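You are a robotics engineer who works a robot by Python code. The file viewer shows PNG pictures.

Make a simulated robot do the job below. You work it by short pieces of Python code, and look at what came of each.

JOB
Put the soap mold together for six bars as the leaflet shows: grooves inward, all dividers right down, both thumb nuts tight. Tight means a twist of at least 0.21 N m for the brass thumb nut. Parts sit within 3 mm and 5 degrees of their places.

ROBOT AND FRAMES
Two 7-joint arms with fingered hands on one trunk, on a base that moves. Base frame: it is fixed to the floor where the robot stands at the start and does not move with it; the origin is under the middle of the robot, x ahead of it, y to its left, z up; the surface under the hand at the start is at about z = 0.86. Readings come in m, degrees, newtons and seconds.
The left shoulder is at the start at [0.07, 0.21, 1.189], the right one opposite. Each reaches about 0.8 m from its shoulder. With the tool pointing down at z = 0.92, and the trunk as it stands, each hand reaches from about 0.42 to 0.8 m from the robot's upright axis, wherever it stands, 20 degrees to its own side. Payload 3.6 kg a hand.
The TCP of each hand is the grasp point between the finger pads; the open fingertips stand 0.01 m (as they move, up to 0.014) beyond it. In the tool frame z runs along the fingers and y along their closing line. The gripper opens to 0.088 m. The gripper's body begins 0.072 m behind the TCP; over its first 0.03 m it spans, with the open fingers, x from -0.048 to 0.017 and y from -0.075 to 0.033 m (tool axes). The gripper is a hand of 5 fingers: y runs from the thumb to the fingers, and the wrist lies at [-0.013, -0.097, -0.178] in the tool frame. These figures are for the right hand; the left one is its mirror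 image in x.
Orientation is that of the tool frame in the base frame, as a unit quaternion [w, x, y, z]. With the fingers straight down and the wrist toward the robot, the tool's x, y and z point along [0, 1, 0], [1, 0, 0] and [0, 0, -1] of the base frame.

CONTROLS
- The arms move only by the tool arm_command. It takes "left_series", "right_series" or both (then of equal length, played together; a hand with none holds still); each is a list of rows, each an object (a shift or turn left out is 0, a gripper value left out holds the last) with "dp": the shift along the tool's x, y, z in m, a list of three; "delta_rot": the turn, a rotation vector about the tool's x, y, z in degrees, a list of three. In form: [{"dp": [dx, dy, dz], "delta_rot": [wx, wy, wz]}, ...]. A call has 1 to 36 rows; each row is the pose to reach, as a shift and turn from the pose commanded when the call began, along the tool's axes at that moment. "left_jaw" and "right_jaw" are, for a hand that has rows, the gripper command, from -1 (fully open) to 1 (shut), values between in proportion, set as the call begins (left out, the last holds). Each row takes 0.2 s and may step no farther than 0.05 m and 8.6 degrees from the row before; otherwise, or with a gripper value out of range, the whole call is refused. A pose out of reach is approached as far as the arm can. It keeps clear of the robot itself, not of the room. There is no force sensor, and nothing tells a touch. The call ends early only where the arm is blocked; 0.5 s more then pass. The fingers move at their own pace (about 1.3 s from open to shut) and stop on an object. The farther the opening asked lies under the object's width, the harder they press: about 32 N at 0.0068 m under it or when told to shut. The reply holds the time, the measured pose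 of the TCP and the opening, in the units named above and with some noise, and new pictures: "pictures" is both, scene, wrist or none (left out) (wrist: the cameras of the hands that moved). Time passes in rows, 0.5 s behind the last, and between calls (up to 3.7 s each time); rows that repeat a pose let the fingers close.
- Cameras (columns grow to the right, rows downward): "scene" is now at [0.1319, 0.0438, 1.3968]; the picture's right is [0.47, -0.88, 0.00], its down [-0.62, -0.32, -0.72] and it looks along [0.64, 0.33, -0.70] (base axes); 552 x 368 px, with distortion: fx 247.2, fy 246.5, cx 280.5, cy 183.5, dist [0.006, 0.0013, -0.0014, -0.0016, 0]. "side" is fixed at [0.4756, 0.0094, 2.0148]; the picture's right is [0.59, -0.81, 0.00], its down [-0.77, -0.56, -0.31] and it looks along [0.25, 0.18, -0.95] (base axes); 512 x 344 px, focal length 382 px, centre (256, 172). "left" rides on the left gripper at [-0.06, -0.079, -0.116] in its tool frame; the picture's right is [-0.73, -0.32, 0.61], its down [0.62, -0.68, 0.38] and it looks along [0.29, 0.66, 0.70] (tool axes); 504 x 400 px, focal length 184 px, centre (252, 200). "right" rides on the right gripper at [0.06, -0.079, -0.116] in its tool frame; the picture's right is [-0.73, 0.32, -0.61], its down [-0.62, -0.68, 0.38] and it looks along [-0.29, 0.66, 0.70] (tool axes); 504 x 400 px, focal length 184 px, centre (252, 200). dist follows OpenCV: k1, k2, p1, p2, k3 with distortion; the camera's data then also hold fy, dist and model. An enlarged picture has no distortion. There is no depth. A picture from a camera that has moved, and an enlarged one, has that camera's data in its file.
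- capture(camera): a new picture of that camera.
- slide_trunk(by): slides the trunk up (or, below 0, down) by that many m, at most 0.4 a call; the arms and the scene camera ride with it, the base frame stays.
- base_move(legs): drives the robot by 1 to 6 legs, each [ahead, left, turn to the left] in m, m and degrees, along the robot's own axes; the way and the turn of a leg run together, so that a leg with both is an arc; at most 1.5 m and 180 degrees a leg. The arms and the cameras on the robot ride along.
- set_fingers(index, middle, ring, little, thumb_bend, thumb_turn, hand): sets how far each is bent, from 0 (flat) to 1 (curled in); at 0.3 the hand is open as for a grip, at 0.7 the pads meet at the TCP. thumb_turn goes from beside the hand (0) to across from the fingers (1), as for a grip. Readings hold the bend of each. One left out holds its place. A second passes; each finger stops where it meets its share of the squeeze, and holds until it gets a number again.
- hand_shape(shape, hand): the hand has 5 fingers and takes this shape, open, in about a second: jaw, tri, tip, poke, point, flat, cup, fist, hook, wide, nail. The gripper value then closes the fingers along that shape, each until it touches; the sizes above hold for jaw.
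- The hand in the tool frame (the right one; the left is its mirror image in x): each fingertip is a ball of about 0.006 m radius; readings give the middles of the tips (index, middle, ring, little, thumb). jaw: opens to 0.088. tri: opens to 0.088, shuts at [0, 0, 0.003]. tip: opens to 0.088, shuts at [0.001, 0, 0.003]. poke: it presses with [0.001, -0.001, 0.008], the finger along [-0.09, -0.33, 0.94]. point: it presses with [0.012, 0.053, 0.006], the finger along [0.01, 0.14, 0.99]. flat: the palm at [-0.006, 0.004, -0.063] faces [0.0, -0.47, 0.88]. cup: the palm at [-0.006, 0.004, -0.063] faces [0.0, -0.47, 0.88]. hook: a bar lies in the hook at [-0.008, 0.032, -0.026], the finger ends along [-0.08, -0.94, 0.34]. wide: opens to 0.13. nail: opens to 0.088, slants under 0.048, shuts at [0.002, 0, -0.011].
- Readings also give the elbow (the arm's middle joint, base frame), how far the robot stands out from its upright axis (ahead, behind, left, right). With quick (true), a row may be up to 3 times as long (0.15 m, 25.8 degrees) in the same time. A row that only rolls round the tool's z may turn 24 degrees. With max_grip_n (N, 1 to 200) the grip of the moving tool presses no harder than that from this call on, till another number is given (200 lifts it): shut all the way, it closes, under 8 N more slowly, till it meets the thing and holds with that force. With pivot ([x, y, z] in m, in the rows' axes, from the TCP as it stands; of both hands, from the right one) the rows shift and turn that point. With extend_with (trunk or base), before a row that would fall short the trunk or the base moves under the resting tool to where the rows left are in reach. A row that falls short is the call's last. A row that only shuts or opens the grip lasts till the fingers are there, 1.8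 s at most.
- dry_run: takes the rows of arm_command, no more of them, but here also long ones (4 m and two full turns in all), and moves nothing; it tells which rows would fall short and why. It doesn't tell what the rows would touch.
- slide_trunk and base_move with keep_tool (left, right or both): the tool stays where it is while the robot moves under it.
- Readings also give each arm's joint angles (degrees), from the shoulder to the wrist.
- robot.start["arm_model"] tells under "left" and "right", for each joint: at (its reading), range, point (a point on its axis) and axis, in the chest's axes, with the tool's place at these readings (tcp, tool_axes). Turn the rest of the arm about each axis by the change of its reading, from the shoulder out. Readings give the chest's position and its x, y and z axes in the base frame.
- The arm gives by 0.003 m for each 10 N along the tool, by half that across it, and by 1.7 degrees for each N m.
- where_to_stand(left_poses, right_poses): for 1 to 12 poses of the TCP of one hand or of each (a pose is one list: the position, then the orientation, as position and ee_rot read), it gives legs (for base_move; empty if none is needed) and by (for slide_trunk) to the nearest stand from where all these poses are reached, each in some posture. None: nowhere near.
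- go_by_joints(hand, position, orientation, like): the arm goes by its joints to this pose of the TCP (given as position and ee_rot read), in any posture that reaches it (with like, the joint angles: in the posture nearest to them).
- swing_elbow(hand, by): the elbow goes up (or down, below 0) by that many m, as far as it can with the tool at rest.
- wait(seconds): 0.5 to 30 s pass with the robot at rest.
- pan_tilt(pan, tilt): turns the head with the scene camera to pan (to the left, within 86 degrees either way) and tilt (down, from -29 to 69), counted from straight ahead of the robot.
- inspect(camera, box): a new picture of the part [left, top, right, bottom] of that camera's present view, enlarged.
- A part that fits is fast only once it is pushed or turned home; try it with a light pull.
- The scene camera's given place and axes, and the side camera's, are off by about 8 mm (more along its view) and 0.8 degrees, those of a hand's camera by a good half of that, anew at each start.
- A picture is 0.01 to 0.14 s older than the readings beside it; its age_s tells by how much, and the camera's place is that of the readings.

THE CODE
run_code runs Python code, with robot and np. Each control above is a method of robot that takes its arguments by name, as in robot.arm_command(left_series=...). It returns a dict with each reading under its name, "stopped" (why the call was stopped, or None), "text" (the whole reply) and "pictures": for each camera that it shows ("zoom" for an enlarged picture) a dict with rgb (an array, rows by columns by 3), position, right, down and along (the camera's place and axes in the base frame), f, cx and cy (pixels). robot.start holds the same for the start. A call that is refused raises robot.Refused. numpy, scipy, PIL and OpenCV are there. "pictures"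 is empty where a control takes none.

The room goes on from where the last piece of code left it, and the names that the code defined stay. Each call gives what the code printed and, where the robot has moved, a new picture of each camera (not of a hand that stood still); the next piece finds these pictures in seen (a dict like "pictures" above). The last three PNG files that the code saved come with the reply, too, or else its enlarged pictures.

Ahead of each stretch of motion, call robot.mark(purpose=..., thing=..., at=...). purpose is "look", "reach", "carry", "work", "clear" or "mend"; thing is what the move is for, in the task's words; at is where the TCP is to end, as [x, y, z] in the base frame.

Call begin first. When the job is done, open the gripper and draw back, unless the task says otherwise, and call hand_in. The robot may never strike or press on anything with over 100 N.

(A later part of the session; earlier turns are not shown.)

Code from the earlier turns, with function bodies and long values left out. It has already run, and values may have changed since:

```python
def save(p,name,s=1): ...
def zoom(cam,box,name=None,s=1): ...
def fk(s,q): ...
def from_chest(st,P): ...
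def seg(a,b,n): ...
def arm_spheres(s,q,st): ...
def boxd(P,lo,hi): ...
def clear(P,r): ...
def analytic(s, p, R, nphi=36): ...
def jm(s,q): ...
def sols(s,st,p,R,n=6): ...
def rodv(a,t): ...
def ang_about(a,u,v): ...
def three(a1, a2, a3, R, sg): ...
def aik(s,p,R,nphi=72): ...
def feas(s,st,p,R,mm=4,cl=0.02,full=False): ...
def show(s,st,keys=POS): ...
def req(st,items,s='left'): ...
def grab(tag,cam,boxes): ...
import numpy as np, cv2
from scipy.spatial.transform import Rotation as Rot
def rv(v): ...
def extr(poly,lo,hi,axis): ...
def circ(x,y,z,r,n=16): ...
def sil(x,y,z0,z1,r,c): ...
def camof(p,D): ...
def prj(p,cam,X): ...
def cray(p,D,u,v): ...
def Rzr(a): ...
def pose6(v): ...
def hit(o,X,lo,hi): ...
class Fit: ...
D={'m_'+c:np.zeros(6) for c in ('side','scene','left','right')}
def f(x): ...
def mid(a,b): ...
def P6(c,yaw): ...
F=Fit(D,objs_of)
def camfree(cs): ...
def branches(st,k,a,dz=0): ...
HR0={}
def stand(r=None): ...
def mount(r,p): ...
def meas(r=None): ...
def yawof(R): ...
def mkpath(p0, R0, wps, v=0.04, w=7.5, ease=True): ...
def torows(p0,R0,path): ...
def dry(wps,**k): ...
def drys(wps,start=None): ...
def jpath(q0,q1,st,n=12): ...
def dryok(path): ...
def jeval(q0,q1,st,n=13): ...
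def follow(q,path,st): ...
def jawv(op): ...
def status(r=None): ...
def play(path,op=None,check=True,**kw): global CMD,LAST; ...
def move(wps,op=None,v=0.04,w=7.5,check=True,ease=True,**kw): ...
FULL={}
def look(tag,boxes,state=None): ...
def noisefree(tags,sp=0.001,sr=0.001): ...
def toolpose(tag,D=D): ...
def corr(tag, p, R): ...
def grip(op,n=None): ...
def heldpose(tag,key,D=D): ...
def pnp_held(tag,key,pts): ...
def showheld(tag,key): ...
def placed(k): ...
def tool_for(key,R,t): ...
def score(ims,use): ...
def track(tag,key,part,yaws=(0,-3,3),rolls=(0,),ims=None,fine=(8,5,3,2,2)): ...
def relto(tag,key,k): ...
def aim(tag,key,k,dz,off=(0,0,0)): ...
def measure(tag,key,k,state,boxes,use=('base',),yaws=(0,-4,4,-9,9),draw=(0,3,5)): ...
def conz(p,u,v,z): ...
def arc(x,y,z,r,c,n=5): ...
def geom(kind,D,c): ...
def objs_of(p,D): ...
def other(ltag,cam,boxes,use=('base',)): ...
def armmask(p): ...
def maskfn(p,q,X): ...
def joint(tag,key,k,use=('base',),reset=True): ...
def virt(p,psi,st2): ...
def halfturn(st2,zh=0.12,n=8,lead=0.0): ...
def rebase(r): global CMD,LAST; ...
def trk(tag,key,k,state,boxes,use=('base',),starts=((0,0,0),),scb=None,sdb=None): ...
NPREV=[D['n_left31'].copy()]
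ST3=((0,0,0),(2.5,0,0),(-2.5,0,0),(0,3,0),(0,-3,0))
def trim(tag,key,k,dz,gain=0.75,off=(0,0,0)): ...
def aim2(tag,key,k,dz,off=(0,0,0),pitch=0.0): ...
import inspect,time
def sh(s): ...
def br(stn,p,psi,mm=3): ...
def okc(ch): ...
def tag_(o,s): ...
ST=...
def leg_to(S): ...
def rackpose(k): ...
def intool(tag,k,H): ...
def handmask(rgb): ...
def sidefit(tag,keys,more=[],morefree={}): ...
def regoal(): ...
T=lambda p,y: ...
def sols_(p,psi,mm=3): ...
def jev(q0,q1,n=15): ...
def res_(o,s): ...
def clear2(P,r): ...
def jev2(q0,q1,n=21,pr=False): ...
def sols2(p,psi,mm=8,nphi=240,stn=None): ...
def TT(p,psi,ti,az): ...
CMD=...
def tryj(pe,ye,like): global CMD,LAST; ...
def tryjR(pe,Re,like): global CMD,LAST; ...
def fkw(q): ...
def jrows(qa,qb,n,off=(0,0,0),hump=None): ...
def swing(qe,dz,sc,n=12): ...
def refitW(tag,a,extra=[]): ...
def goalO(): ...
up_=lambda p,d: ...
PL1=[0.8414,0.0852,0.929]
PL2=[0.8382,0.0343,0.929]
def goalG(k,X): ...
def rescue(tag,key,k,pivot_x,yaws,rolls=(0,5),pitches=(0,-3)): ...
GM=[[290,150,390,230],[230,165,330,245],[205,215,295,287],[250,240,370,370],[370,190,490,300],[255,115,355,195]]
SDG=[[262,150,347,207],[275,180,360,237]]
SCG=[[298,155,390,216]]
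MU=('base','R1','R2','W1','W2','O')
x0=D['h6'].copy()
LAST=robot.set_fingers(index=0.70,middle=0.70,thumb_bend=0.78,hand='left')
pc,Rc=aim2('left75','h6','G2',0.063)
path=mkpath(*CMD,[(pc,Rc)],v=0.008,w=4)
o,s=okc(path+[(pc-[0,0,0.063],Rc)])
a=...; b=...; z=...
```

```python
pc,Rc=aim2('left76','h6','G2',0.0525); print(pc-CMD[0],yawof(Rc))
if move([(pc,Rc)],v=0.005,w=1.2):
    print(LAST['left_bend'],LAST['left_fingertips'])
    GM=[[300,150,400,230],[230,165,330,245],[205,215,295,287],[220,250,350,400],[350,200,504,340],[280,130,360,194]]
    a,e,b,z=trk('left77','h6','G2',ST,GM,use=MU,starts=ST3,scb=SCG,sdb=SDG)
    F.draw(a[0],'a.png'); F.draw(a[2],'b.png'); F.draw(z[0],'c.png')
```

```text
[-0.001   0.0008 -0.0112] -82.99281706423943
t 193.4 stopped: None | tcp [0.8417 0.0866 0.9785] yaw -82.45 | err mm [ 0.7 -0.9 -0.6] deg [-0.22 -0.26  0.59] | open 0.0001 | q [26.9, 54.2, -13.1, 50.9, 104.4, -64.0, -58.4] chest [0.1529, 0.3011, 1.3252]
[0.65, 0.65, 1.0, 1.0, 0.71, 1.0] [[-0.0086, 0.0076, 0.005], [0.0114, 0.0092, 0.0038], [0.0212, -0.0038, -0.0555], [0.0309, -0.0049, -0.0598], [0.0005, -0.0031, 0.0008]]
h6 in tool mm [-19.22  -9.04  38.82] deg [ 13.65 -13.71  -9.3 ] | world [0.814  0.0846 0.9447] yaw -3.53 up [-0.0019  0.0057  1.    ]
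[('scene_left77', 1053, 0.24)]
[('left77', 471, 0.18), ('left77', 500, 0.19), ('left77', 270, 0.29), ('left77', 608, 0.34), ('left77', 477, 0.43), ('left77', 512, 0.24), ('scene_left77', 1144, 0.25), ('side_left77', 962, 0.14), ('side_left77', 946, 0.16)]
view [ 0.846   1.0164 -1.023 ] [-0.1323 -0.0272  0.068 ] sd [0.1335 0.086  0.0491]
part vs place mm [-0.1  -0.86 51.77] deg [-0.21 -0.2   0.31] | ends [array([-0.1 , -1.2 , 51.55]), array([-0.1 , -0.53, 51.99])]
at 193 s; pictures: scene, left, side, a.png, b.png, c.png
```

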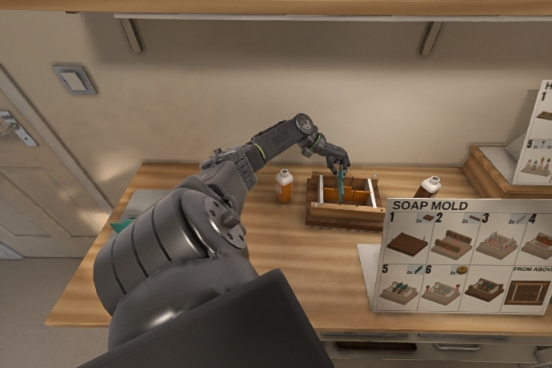

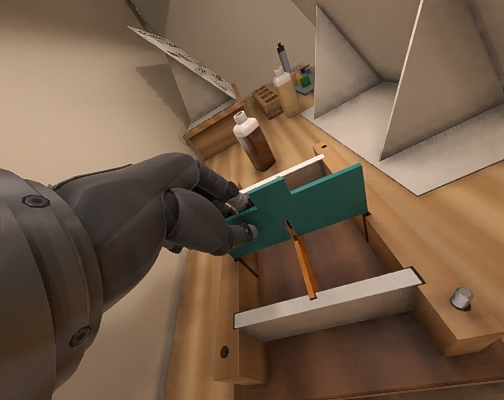

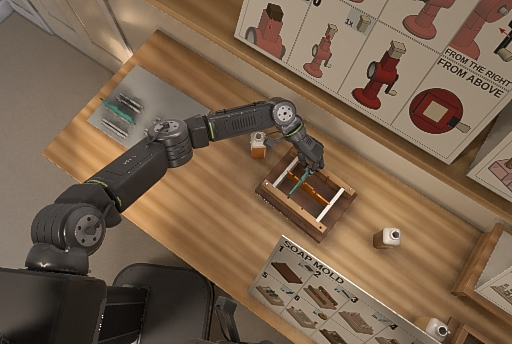

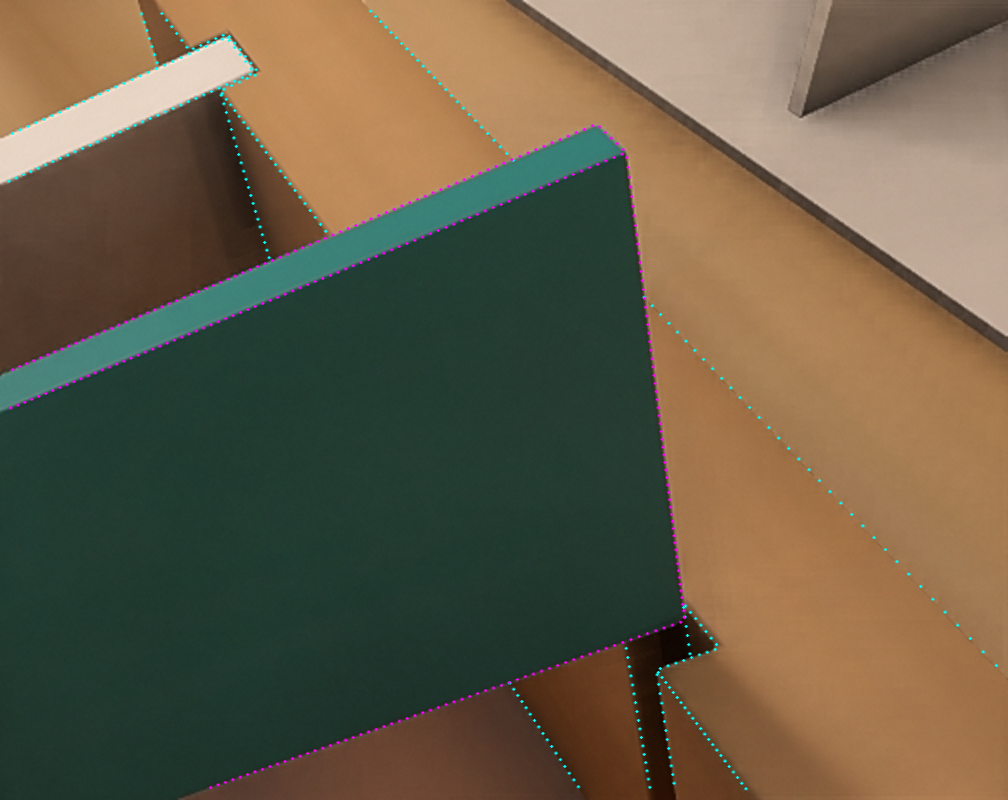

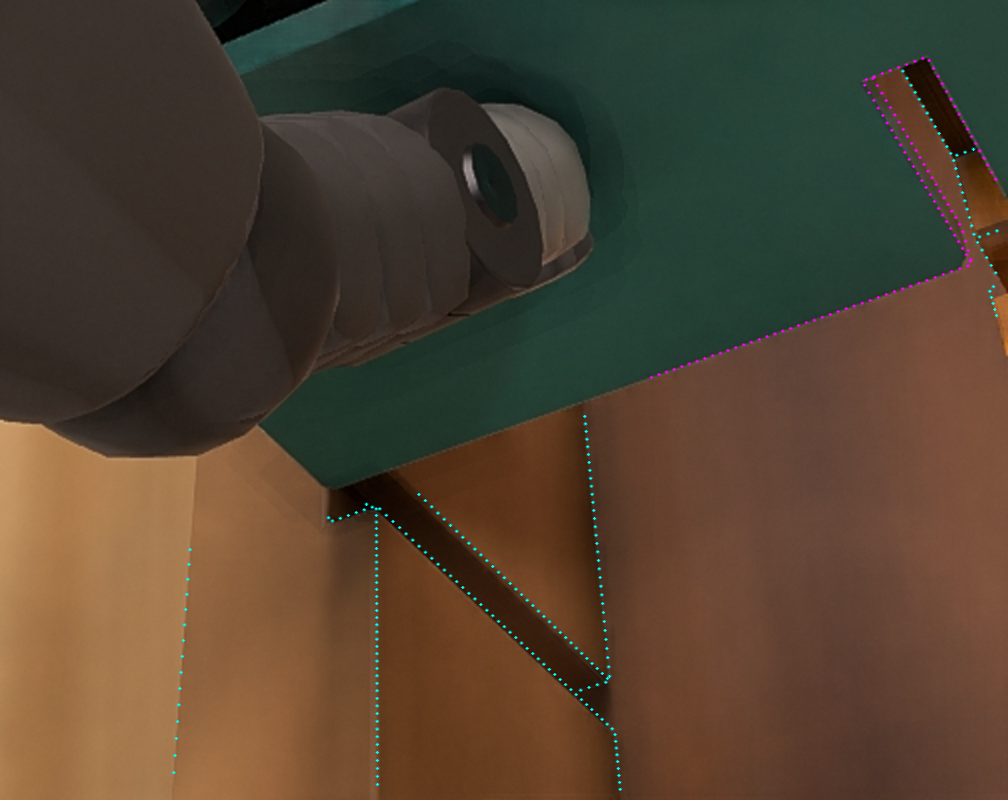

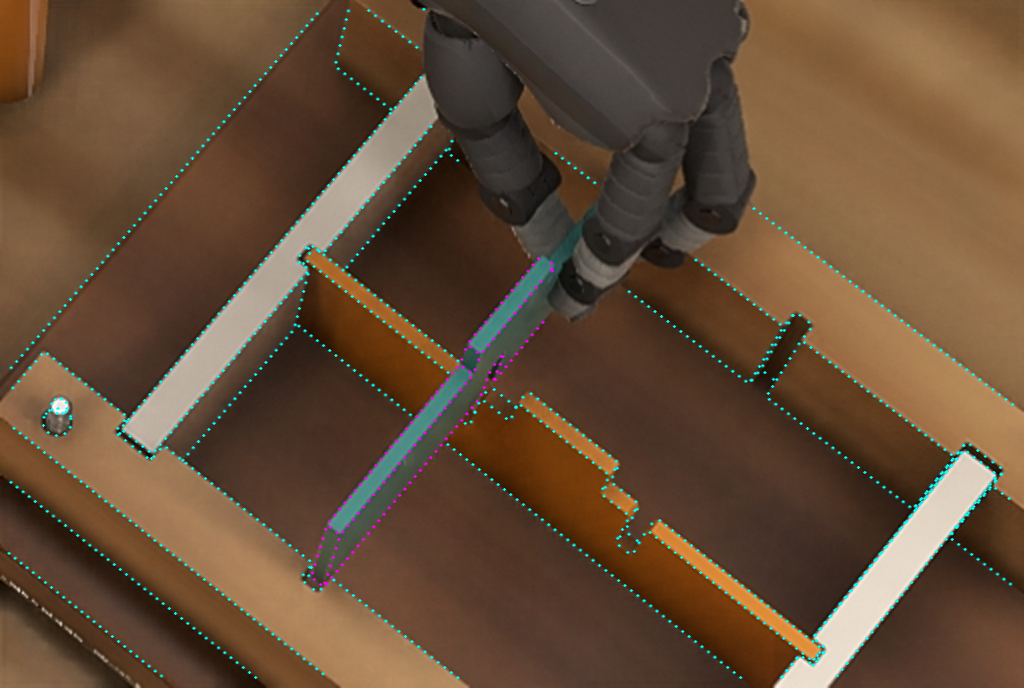

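```python
pc,Rc=aim2('left77','h6','G2',0.0512); print(pc-CMD[0],yawof(Rc))
if play([(pc,Rc),(pc-[0,0,0.0015],Rc),(pc-[0,0,0.0035],Rc),(pc-[0,0,0.0052],Rc)]):
    a,e,b,z=trk('left78','h6','G2',ST,GM,use=MU,starts=ST3,scb=SCG,sdb=SDG)
    F.draw(a[0],'a.png'); F.draw(a[2],'b.png')
```

```text
[ 0.0003  0.0006 -0.0007] -83.26593145701024
t 194.5 stopped: None | tcp [0.8418 0.088  0.9728] yaw -83.05 | err mm [ 0.5 -0.1 -0.5] deg [0.12 0.31 0.16] | open 0.0001 | q [28.2, 53.4, -13.7, 48.7, 104.0, -65.2, -59.5] chest [0.1529, 0.3011, 1.3252]
h6 in tool mm [-20.03  -8.98  38.4 ] deg [ 13.74 -12.53  -9.15] | world [0.8129 0.0867 0.9402] yaw -4.00 up [ 0.0312 -0.009   0.9995]
[('scene_left78', 1037, 0.22)]
[('left78', 435, 0.2), ('left78', 549, 0.29), ('left78', 269, 0.41), ('left78', 613, 0.47), ('left78', 494, 0.57), ('left78', 511, 0.37), ('scene_left78', 1135, 0.23), ('side_left78', 948, 0.22), ('side_left78', 944, 0.21)]
view [ 1.6517  1.2127 -0.4275] [ 0.1829 -0.1166  0.0912] sd [0.1516 0.0828 0.0514]
part vs place mm [-1.84  0.11 46.99] deg [ 0.17  1.68 -0.26] | ends [array([-1.81,  0.38, 48.81]), array([-1.87, -0.17, 45.17])]
at 194 s; pictures: scene, left, side, a.png, b.png
```

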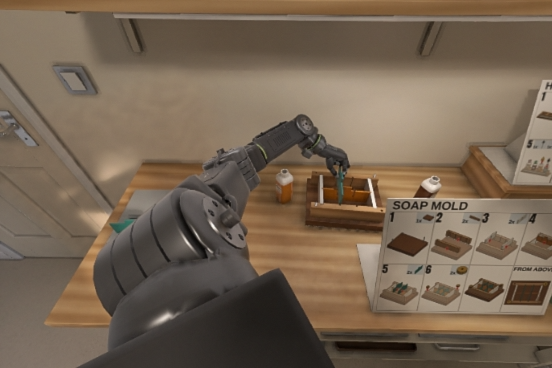

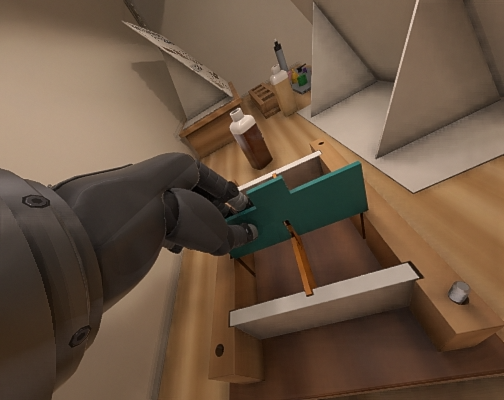

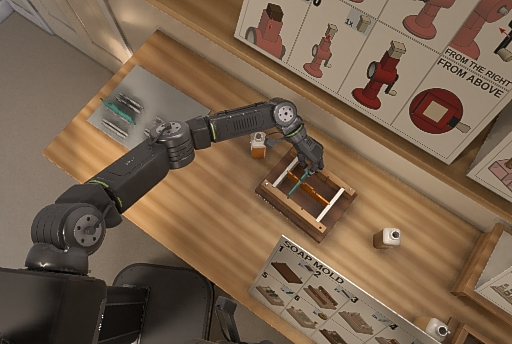

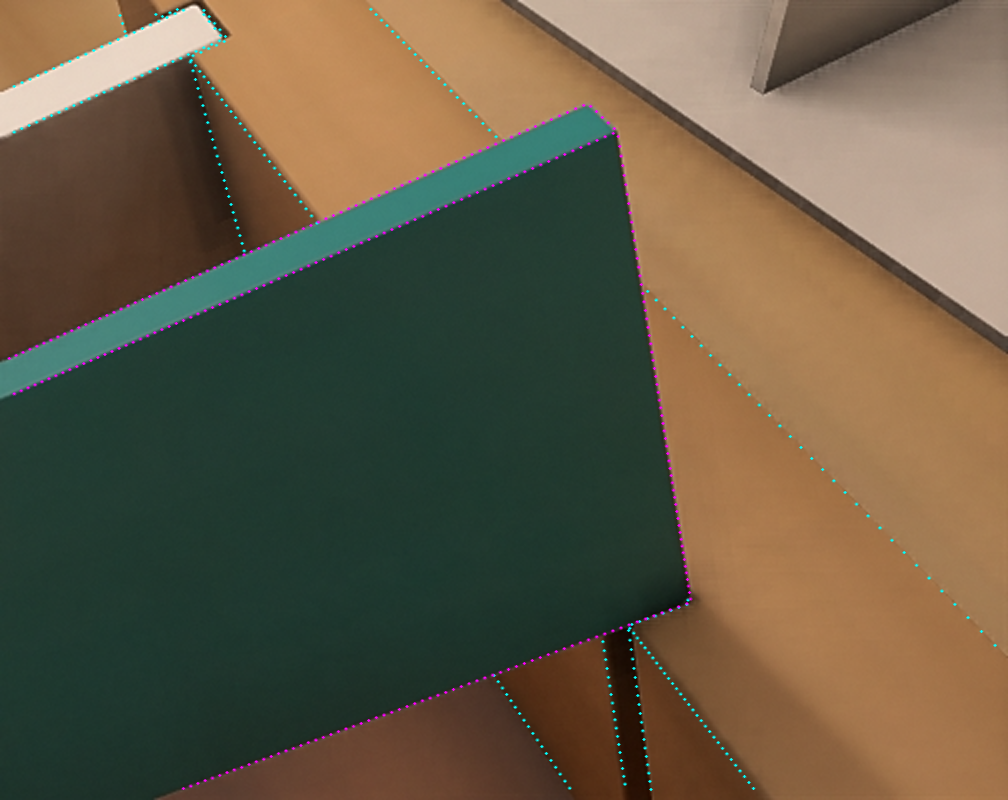

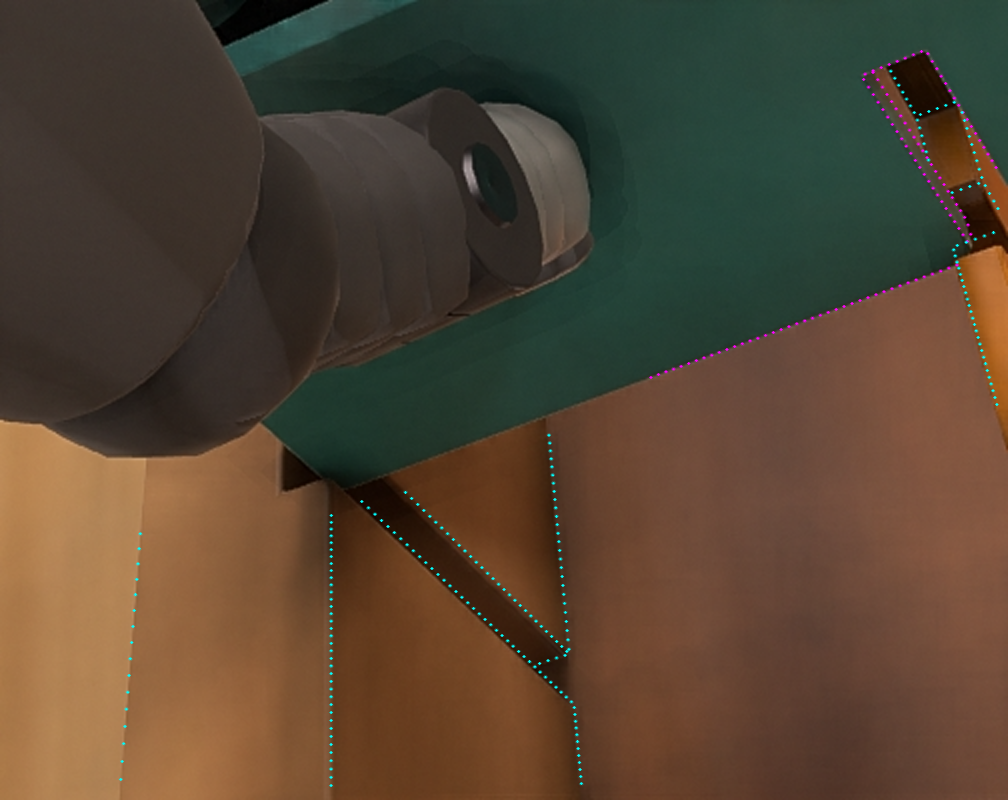

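```python
Rg_,tg_=placed('G2'); d=Rg_@np.array([0.0016,-0.0001,0])
if play([(CMD[0]+d*0.5,CMD[1]),(CMD[0]+d,CMD[1])]):
    a,e,b,z=trk('left79','h6','G2',ST,GM,use=MU,starts=ST3,scb=SCG,sdb=SDG)
    F.draw(a[0],'a.png'); F.draw(a[1],'b.png')
```

```text
t 195.2 stopped: None | tcp [0.844  0.0874 0.9728] yaw -82.93 | err mm [ 1.1 -0.5 -0.5] deg [0.14 0.32 0.27] | open 0.0001 | q [29.3, 53.1, -14.0, 47.3, 103.8, -65.7, -60.1] chest [0.1529, 0.3011, 1.3252]
h6 in tool mm [-19.41  -8.95  38.77] deg [ 13.6  -13.53  -9.15] | world [0.8147 0.0854 0.9398] yaw -3.97 up [ 0.0118 -0.0081  0.9999]
[('scene_left79', 1041, 0.24)]
[('left79', 455, 0.17), ('left79', 541, 0.21), ('left79', 252, 0.27), ('left79', 599, 0.34), ('left79', 514, 0.39), ('left79', 527, 0.24), ('scene_left79', 1131, 0.25), ('side_left79', 964, 0.15), ('side_left79', 945, 0.17)]
view [ 0.7194  1.7148 -1.0226] [ 0.1108 -0.2039 -0.0525] sd [0.1267 0.0795 0.0469]
part vs place mm [ 1.05 -0.29 46.98] deg [ 0.21  0.63 -0.07] | ends [array([ 1.06, -0.22, 47.67]), array([ 1.05, -0.36, 46.3 ])]
at 195 s; pictures: scene, side, a.png, b.png
```

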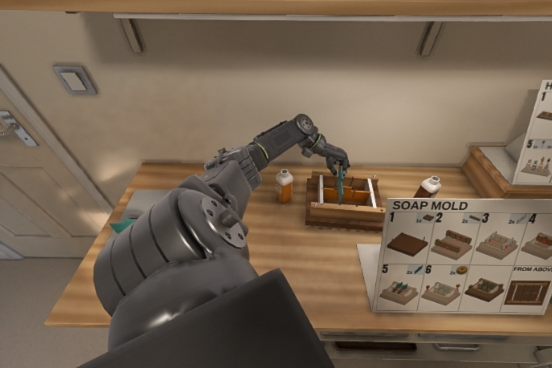

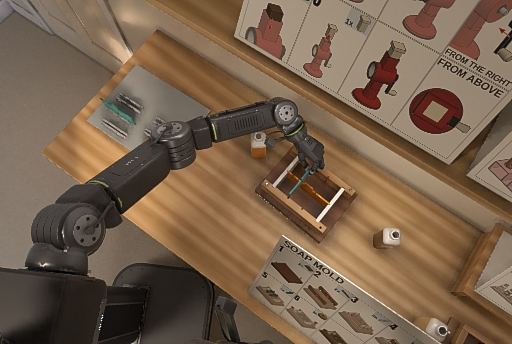

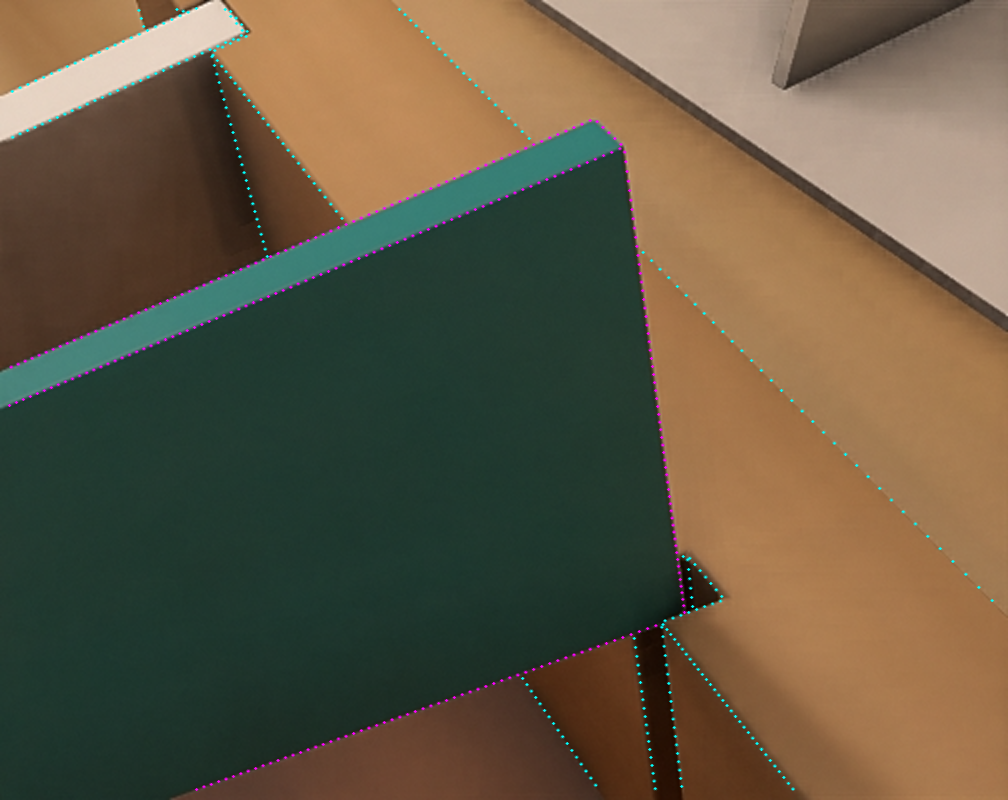

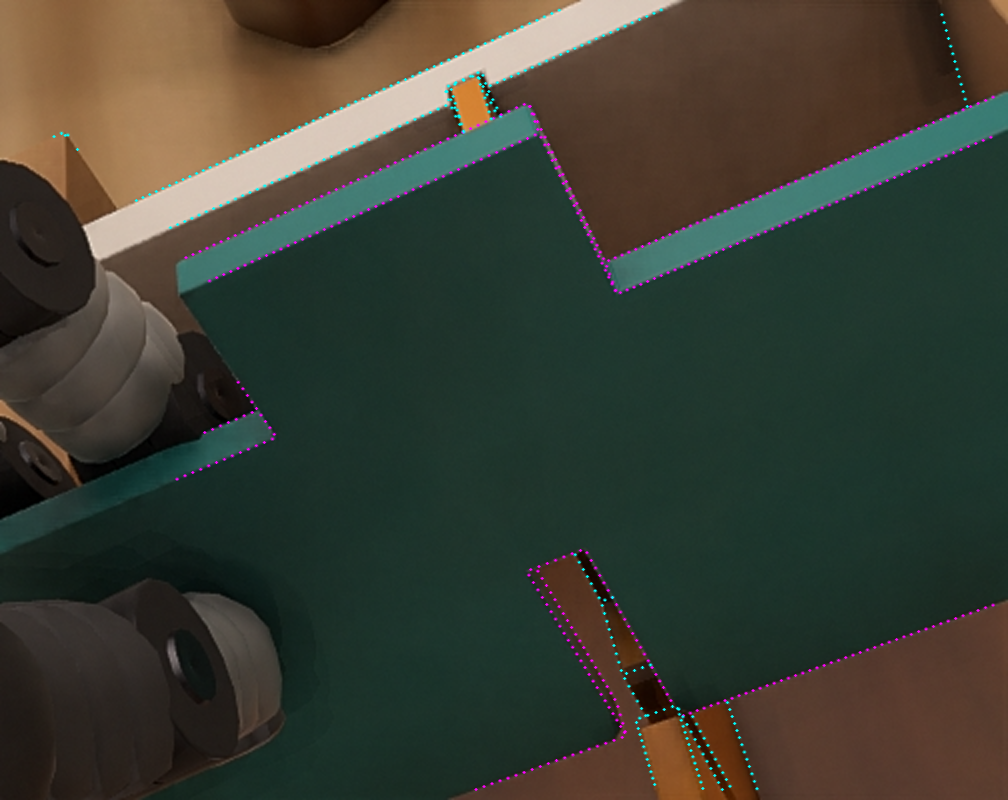

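```python
pc,Rc=aim2('left79','h6','G2',0.0275,off=(0.0002,0,0)); print(pc-CMD[0],yawof(Rc))
if move([(pc,Rc)],v=0.007):
    GM=[[300,150,400,230],[230,165,330,245],[205,215,295,287],[200,250,340,400],[340,170,504,320],[260,105,360,185]]
    a,e,b,z=trk('left80','h6','G2',ST,GM,use=MU,starts=ST3,scb=SCG,sdb=SDG)
    F.draw(b[0],'a.png'); F.draw(a[1],'b.png'); print(LAST['left_elbow'],clear(*arm_spheres('left',np.array(LAST['left_joint angles']),stand())))
```

```text
[-0.0012  0.0005 -0.0192] -83.32277631570233
t 196.3 stopped: None | tcp [0.8428 0.0886 0.9531] yaw -83.28 | err mm [ 1.1  0.2 -1. ] deg [-0.07  0.2  -0.  ] | open 0.0001 | q [28.8, 51.3, -13.4, 44.6, 103.8, -64.7, -63.9] chest [0.1529, 0.3011, 1.3252]
h6 in tool mm [-19.16  -8.91  38.75] deg [ 13.45 -13.87  -8.99] | world [0.8144 0.0868 0.9202] yaw -3.77 up [-0.0071  0.0029  1.    ]
[('scene_left80', 1029, 0.25)]
[('left80', 475, 0.17), ('left80', 555, 0.18), ('left80', 269, 0.46), ('left80', 573, 0.35), ('left80', 528, 0.3), ('left80', 610, 0.22), ('scene_left80', 1137, 0.25), ('side_left80', 948, 0.15), ('side_left80', 948, 0.16)]
view [ 1.0656  1.0468 -0.4028] [ 0.0053 -0.1136  0.0748] sd [0.0897 0.0612 0.0404]
part vs place mm [ 0.2   0.43 26.93] deg [-0.15 -0.48 -0.01] | ends [array([ 0.2 ,  0.44, 26.41]), array([ 0.2 ,  0.42, 27.46])]
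[0.6295, 0.3604, 1.1653] (np.float64(0.04979918109437358), 'bottle')
at 196 s; pictures: scene, left, side, a.png, b.png
```

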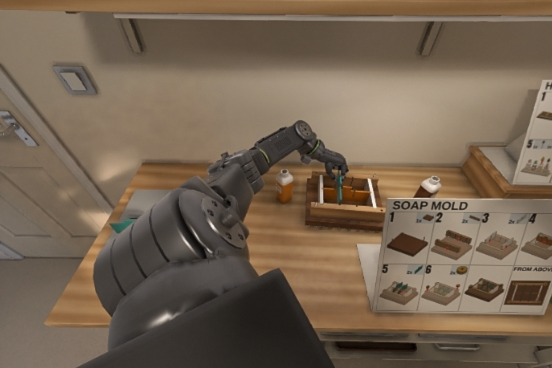

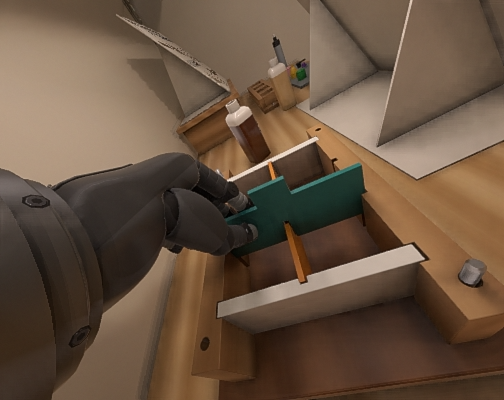

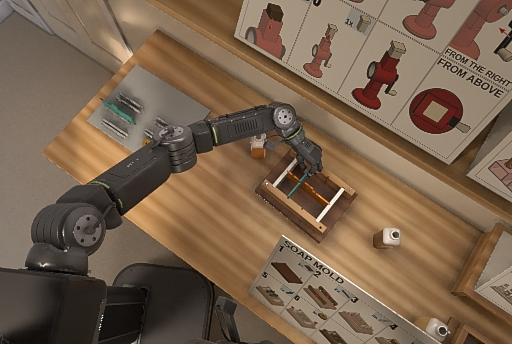

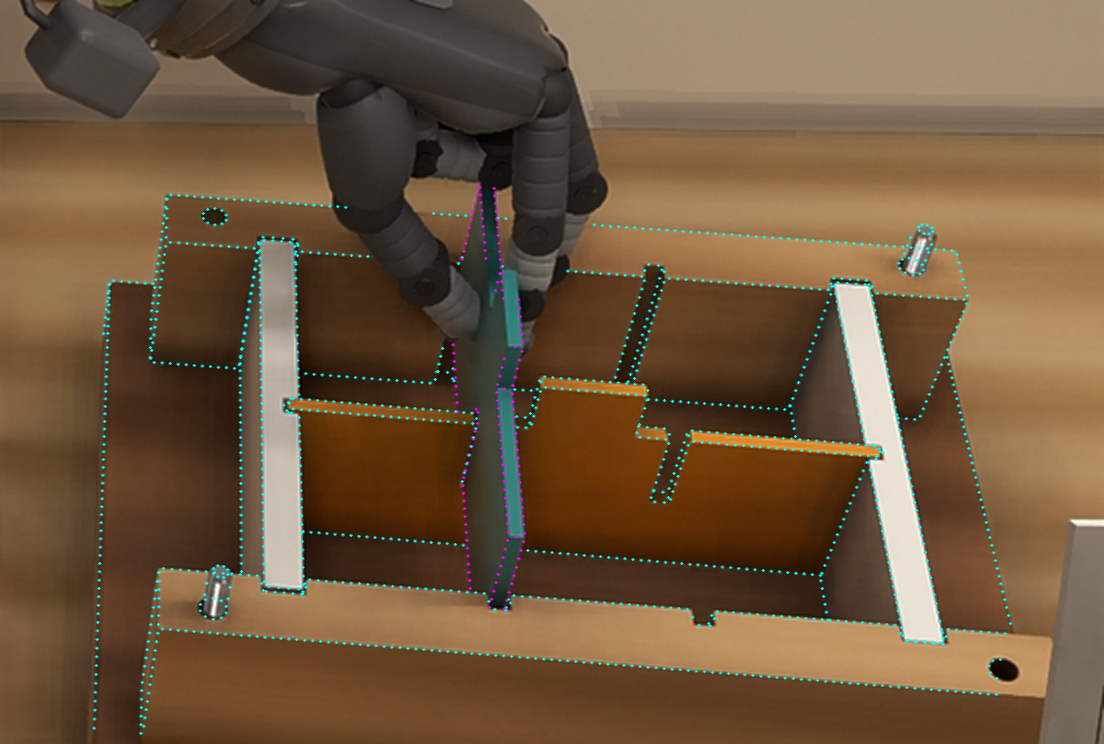

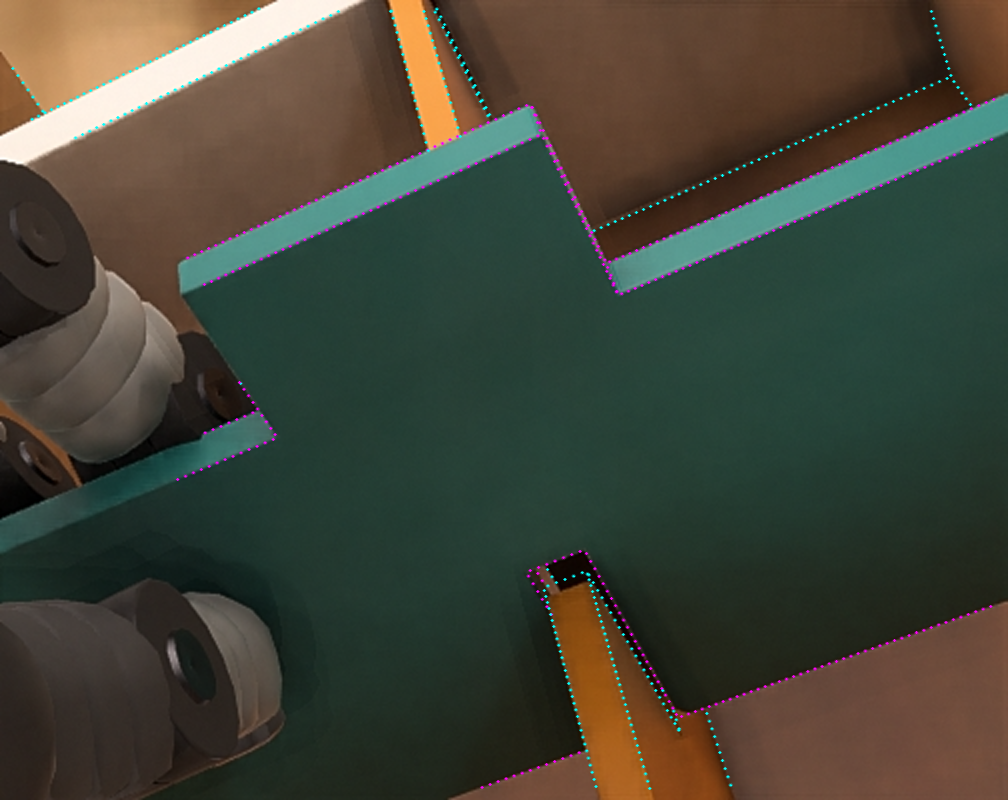

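```python
pc,Rc=aim2('left80','h6','G2',0.020); Rc=CMD[1]; print(pc-CMD[0])
if play([(pc+[0,0,0.0045],Rc),(pc+[0,0,0.002],Rc),(pc,Rc)]):
    a,e,b,z=trk('left81','h6','G2',ST,GM,use=MU,starts=ST3,scb=SCG,sdb=SDG)
    if e[0][2]<0.0218 and abs(np.degrees(Rot.from_matrix(e[1]).as_rotvec()[1]))<1.5:
        pc,Rc=aim2('left81','h6','G2',-0.0005); print(pc-CMD[0])
        move([(pc,Rc)],v=0.006)
        GM=[[300,150,400,230],[230,165,330,245],[205,215,295,287],[170,250,320,400],[340,150,504,300],[250,85,350,165]]
        a,e,b,z=trk('left82','h6','G2',ST,GM,use=MU,starts=ST3,scb=SCG,sdb=SDG)
    F.draw(b[0],'a.png'); F.draw(a[0],'b.png'); print(LAST['left_elbow'],clear(*arm_spheres('left',np.array(LAST['left_joint angles']),stand())))
```

```text
[ 0.     -0.0005 -0.0072]
t 197.3 stopped: None | tcp [0.844  0.0876 0.9454] yaw -83.28 | err mm [ 2.3 -0.3 -1.5] deg [-0.07  0.2  -0.  ] | open 0.0001 | q [30.4, 50.1, -13.7, 41.6, 103.3, -65.0, -65.8] chest [0.1528, 0.3013, 1.3252]
h6 in tool mm [-19.82  -8.93  38.83] deg [ 13.77 -13.05  -8.94] | world [0.8154 0.0872 0.9114] yaw -3.81 up [ 0.007  -0.0025  1.    ]
[('scene_left81', 1019, 0.26)]
[('left81', 491, 0.17), ('left81', 542, 0.2), ('left81', 271, 0.48), ('left81', 572, 0.44), ('left81', 528, 0.32), ('left81', 681, 0.37), ('scene_left81', 1125, 0.25), ('side_left81', 930, 0.2), ('side_left81', 944, 0.25)]
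view [ 1.1664 -1.1303  0.0155] [-0.0141 -0.1817  0.1502] sd [0.0787 0.0526 0.0379]
part vs place mm [ 0.77 -0.56 19.64] deg [-0.01  0.1   0.12] | ends [array([ 0.77, -0.69, 19.74]), array([ 0.77, -0.43, 19.53])]
[-0.0008  0.0005 -0.0201]
t 198.9 stopped: None | tcp [0.8429 0.0892 0.9268] yaw -83.28 | err mm [ 1.9  0.8 -0.1] deg [-0.08  0.3   0.12] | open 0.0001 | q [31.9, 47.9, -13.7, 36.3, 103.0, -65.2, -70.2] chest [0.1528, 0.301, 1.3252]
h6 in tool mm [-19.6   -8.54  38.79] deg [ 13.41 -13.71  -8.54] | world [0.8146 0.0872 0.8925] yaw -3.30 up [-0.0041  0.0013  1.    ]
[('scene_left82', 988, 0.28)]
[('left82', 470, 0.16), ('left82', 562, 0.2), ('left82', 300, 0.31), ('left82', 523, 0.5), ('left82', 557, 0.23), ('left82', 544, 0.34), ('scene_left82', 1071, 0.27), ('side_left82', 909, 0.2), ('side_left82', 941, 0.27)]
view [ 1.145  -0.2469 -0.5225] [ 0.0224 -0.154   0.1374] sd [0.0559 0.037  0.0343]
part vs place mm [-0.05  0.1   0.15] deg [-0.06 -0.46  0.54] | ends [array([-0.04, -0.48, -0.34]), array([-0.05,  0.68,  0.65])]
[0.6281, 0.3426, 1.1611] (np.float64(0.029754815364573674), 'bottle')
at 199 s; pictures: scene, left, side, a.png, b.png
```

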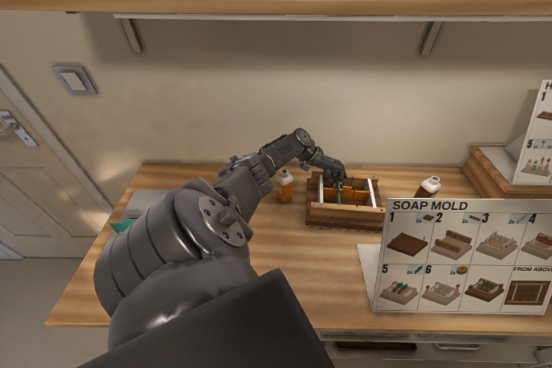

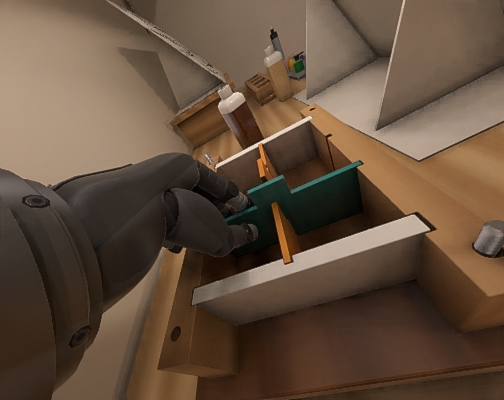

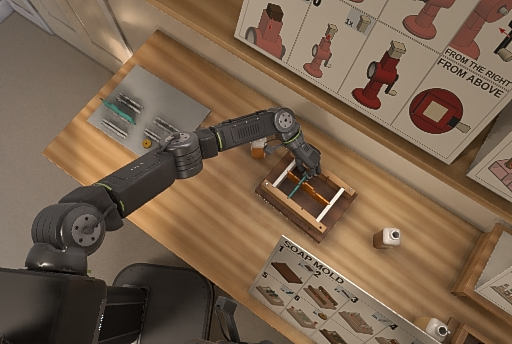

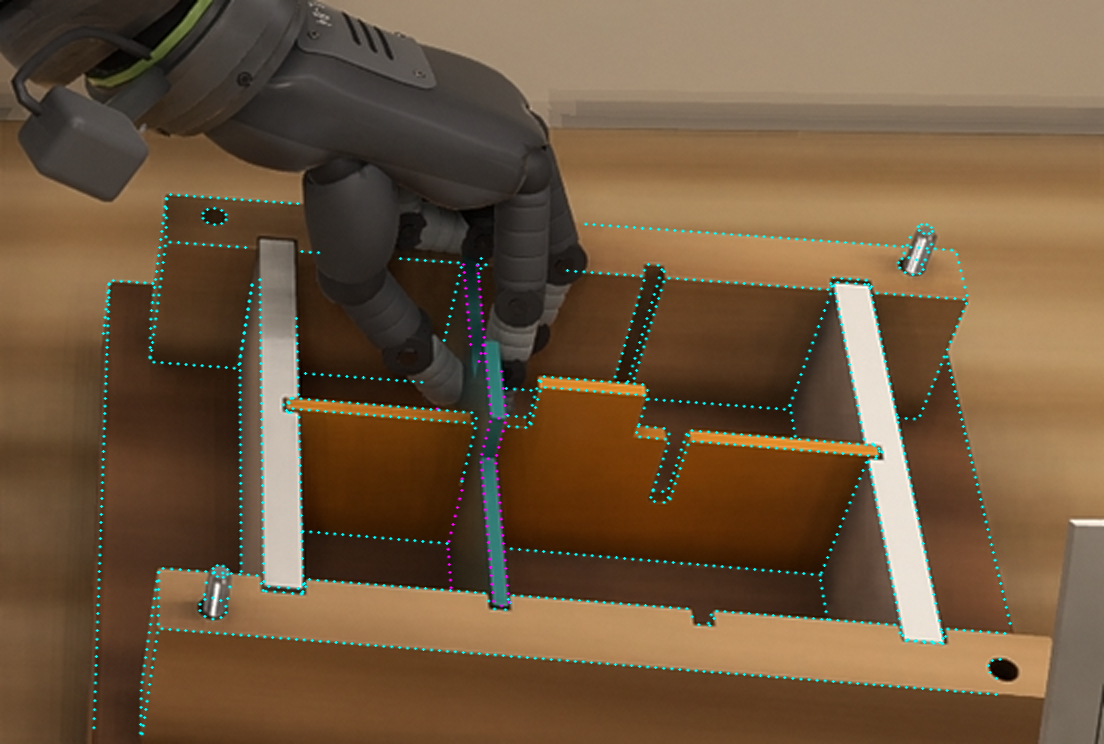

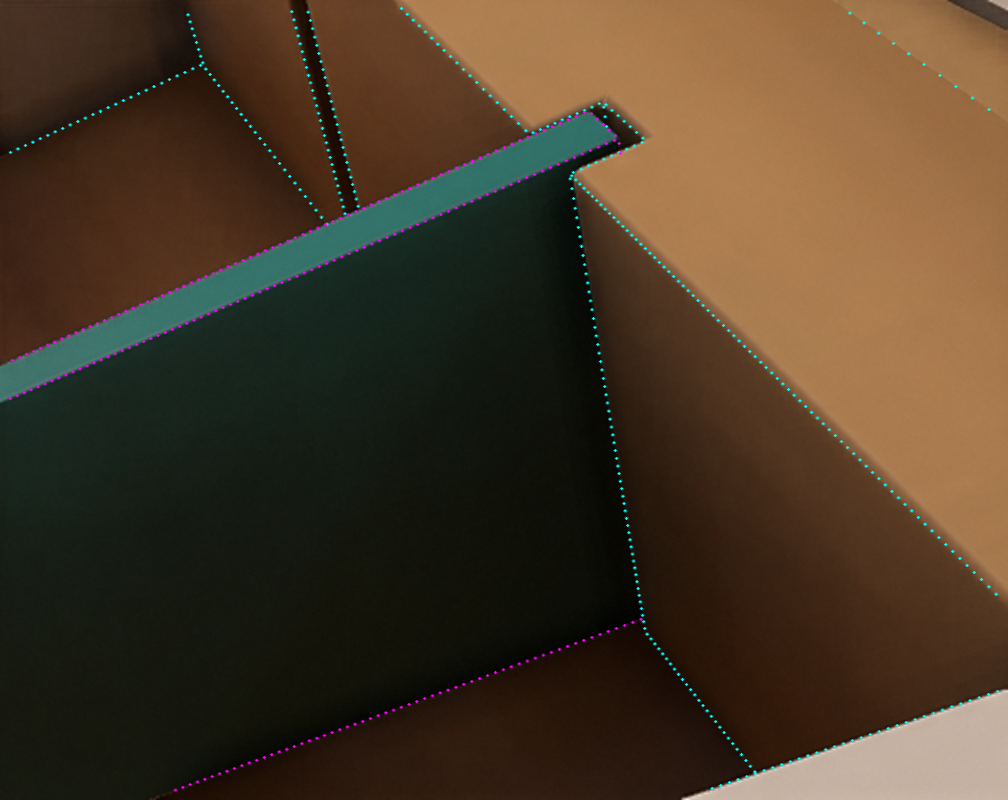

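```python
st=stand(); p0,R0=CMD; t0=time.time()
Rk,tk=rackpose('G1'); HR0['h7']=np.diag([1.,-1,-1]); D['h7']=np.array([-0.028,-0.0008,0.036,0,0,0]); D['G1'][4:]=0
pg,Rg=tool_for('h7',*rackpose('G1')); print(pg,yawof(Rg))
p1=p0+R0@np.array([0,0.0025,0]); p1[2]=p0[2]+0.0005
back=[(pg,Rg),(pg+[0,0,0.08],Rg),T((0.72,0.40,1.06),-5),T((0.77,0.20,1.07),-20),T(up_(PL2,0.1),-93.6),T(PL2,-93.6),T(up_(PL2,0.1),-93.6),T([0.812,0.062,1.02],-10)]
cands=[]
for (va,ya),(vb,yb) in [(((0.78,0.20,1.06),-55),((0.73,0.42,1.05),-25)),(((0.78,0.20,1.06),-40),((0.73,0.42,1.05),-10)),(((0.78,0.17,1.06),-25),((0.72,0.40,1.06),-5))]:
    wps=[(p1+[0,0,0.07],R0),T(va,ya),T(vb,yb),(pg+[0.002,-0.01,0.09],Rg),(pg+[0.001,0,0.055],Rg)]
    path=mkpath(p1,R0,wps,v=0.045,w=7.5); r1=res_(*okc(path+back[:2])); r2=res_(*okc(path+back)); print(ya,yb,len(path),r1,r2)
    if r2=='OK': cands.append(wps)
```

```text
[0.6731 0.735  0.9062] 2.2646784163505305
-55 -25 21 OK 2:1, 5
-40 -10 22 OK 2:1, 5
-25 -5 25 OK 3:1, 5
at 199 s; pictures: scene, side
```

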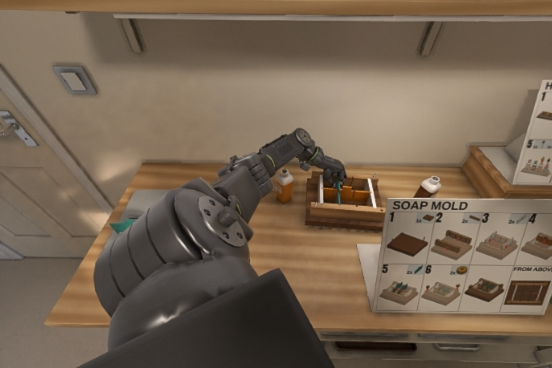

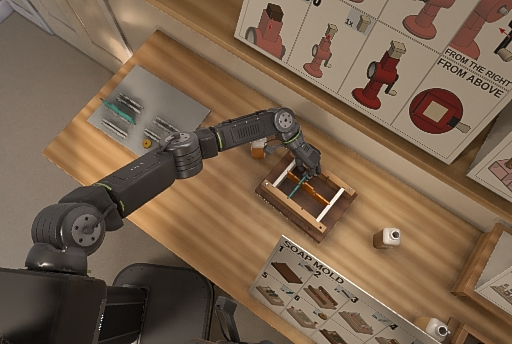

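```python
t0=time.time()
end=[T(up_(PL2,0.1),-93.6),T(PL2,-93.6),T(up_(PL2,0.1),-93.6),T([0.812,0.062,1.02],-10)]
def rs2(o,s): return 'OK' if o else s.split('(')[1].split(';')[0][:46]
for (va,ya),(vb,yb) in [(((0.78,0.20,1.06),-55),((0.73,0.42,1.05),-25)),(((0.78,0.20,1.06),-70),((0.75,0.42,1.05),-45))]:
    wps=[(p1+[0,0,0.07],R0),T(va,ya),T(vb,yb),(pg+[0.002,-0.01,0.09],Rg),(pg+[0.001,0,0.055],Rg)]
    path=mkpath(p1,R0,wps,v=0.045,w=7.5); print(ya,yb,len(path))
    for (vc,yc),(vd,yd) in [(((0.73,0.42,1.05),-25),((0.78,0.20,1.06),-55)),(((0.75,0.42,1.05),-45),((0.78,0.20,1.06),-70)),(((0.78,0.45,1.06),-30),((0.80,0.25,1.07),-45)),(((0.76,0.45,1.05),-60),((0.78,0.20,1.06),-85))]:
        print('    ',yc,yd,rs2(*okc(path+back[:2]+[T(vc,yc),T(vd,yd)]+end)))
```

```text
-55 -25 21
     -25 -55 OK
     -45 -70 OK
     -30 -45 OK
     -60 -85 OK
-70 -45 20
     -25 -55 OK
     -45 -70 OK
     -30 -45 OK
     -60 -85 OK
at 199 s; pictures: scene, side
```

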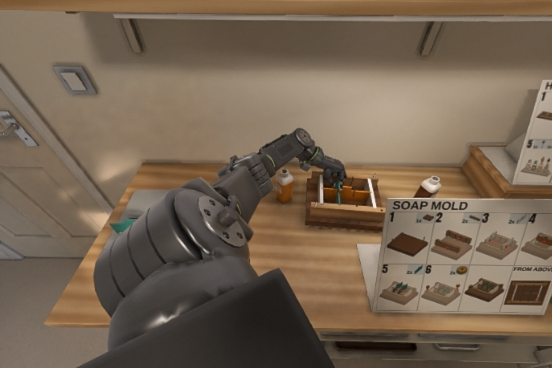

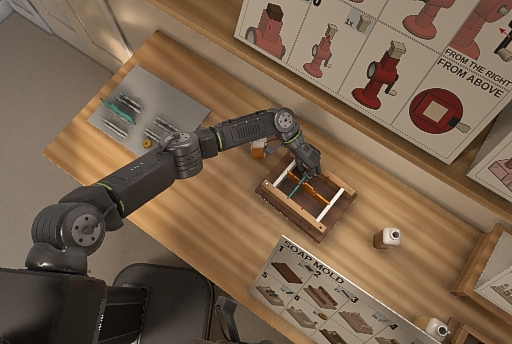

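```python
robot.mark(purpose='clear',thing='green cross divider',at=(p1+[0,0,0.07]).tolist())
play([((p0+p1)/2,R0),(p1,R0)],op=0.013,check=False,max_grip_n=200); print(LAST['left_fingertips'])
ST['G2']='mold'
a=look('left83',[],ST); save(FULL['left83'],'l.png',2); p=zoom('scene',[298,155,390,216],'s.png',2)
```

```text
t 199.9 stopped: None | tcp [0.8422 0.0862 0.9281] yaw -83.28 | err mm [1.  0.2 0.7] deg [-0.08  0.3   0.12] | open 0.0113 | q [31.9, 47.8, -13.8, 36.7, 102.9, -65.0, -69.7] chest [0.1528, 0.3011, 1.3252]
[[-0.0093, 0.0121, 0.0039], [0.0127, 0.0139, 0.0039], [0.0212, -0.0038, -0.0555], [0.0309, -0.0049, -0.0598], [0.0012, -0.0076, 0.0014]]
at 200 s; pictures: scene, left, side, l.png, s.png
```

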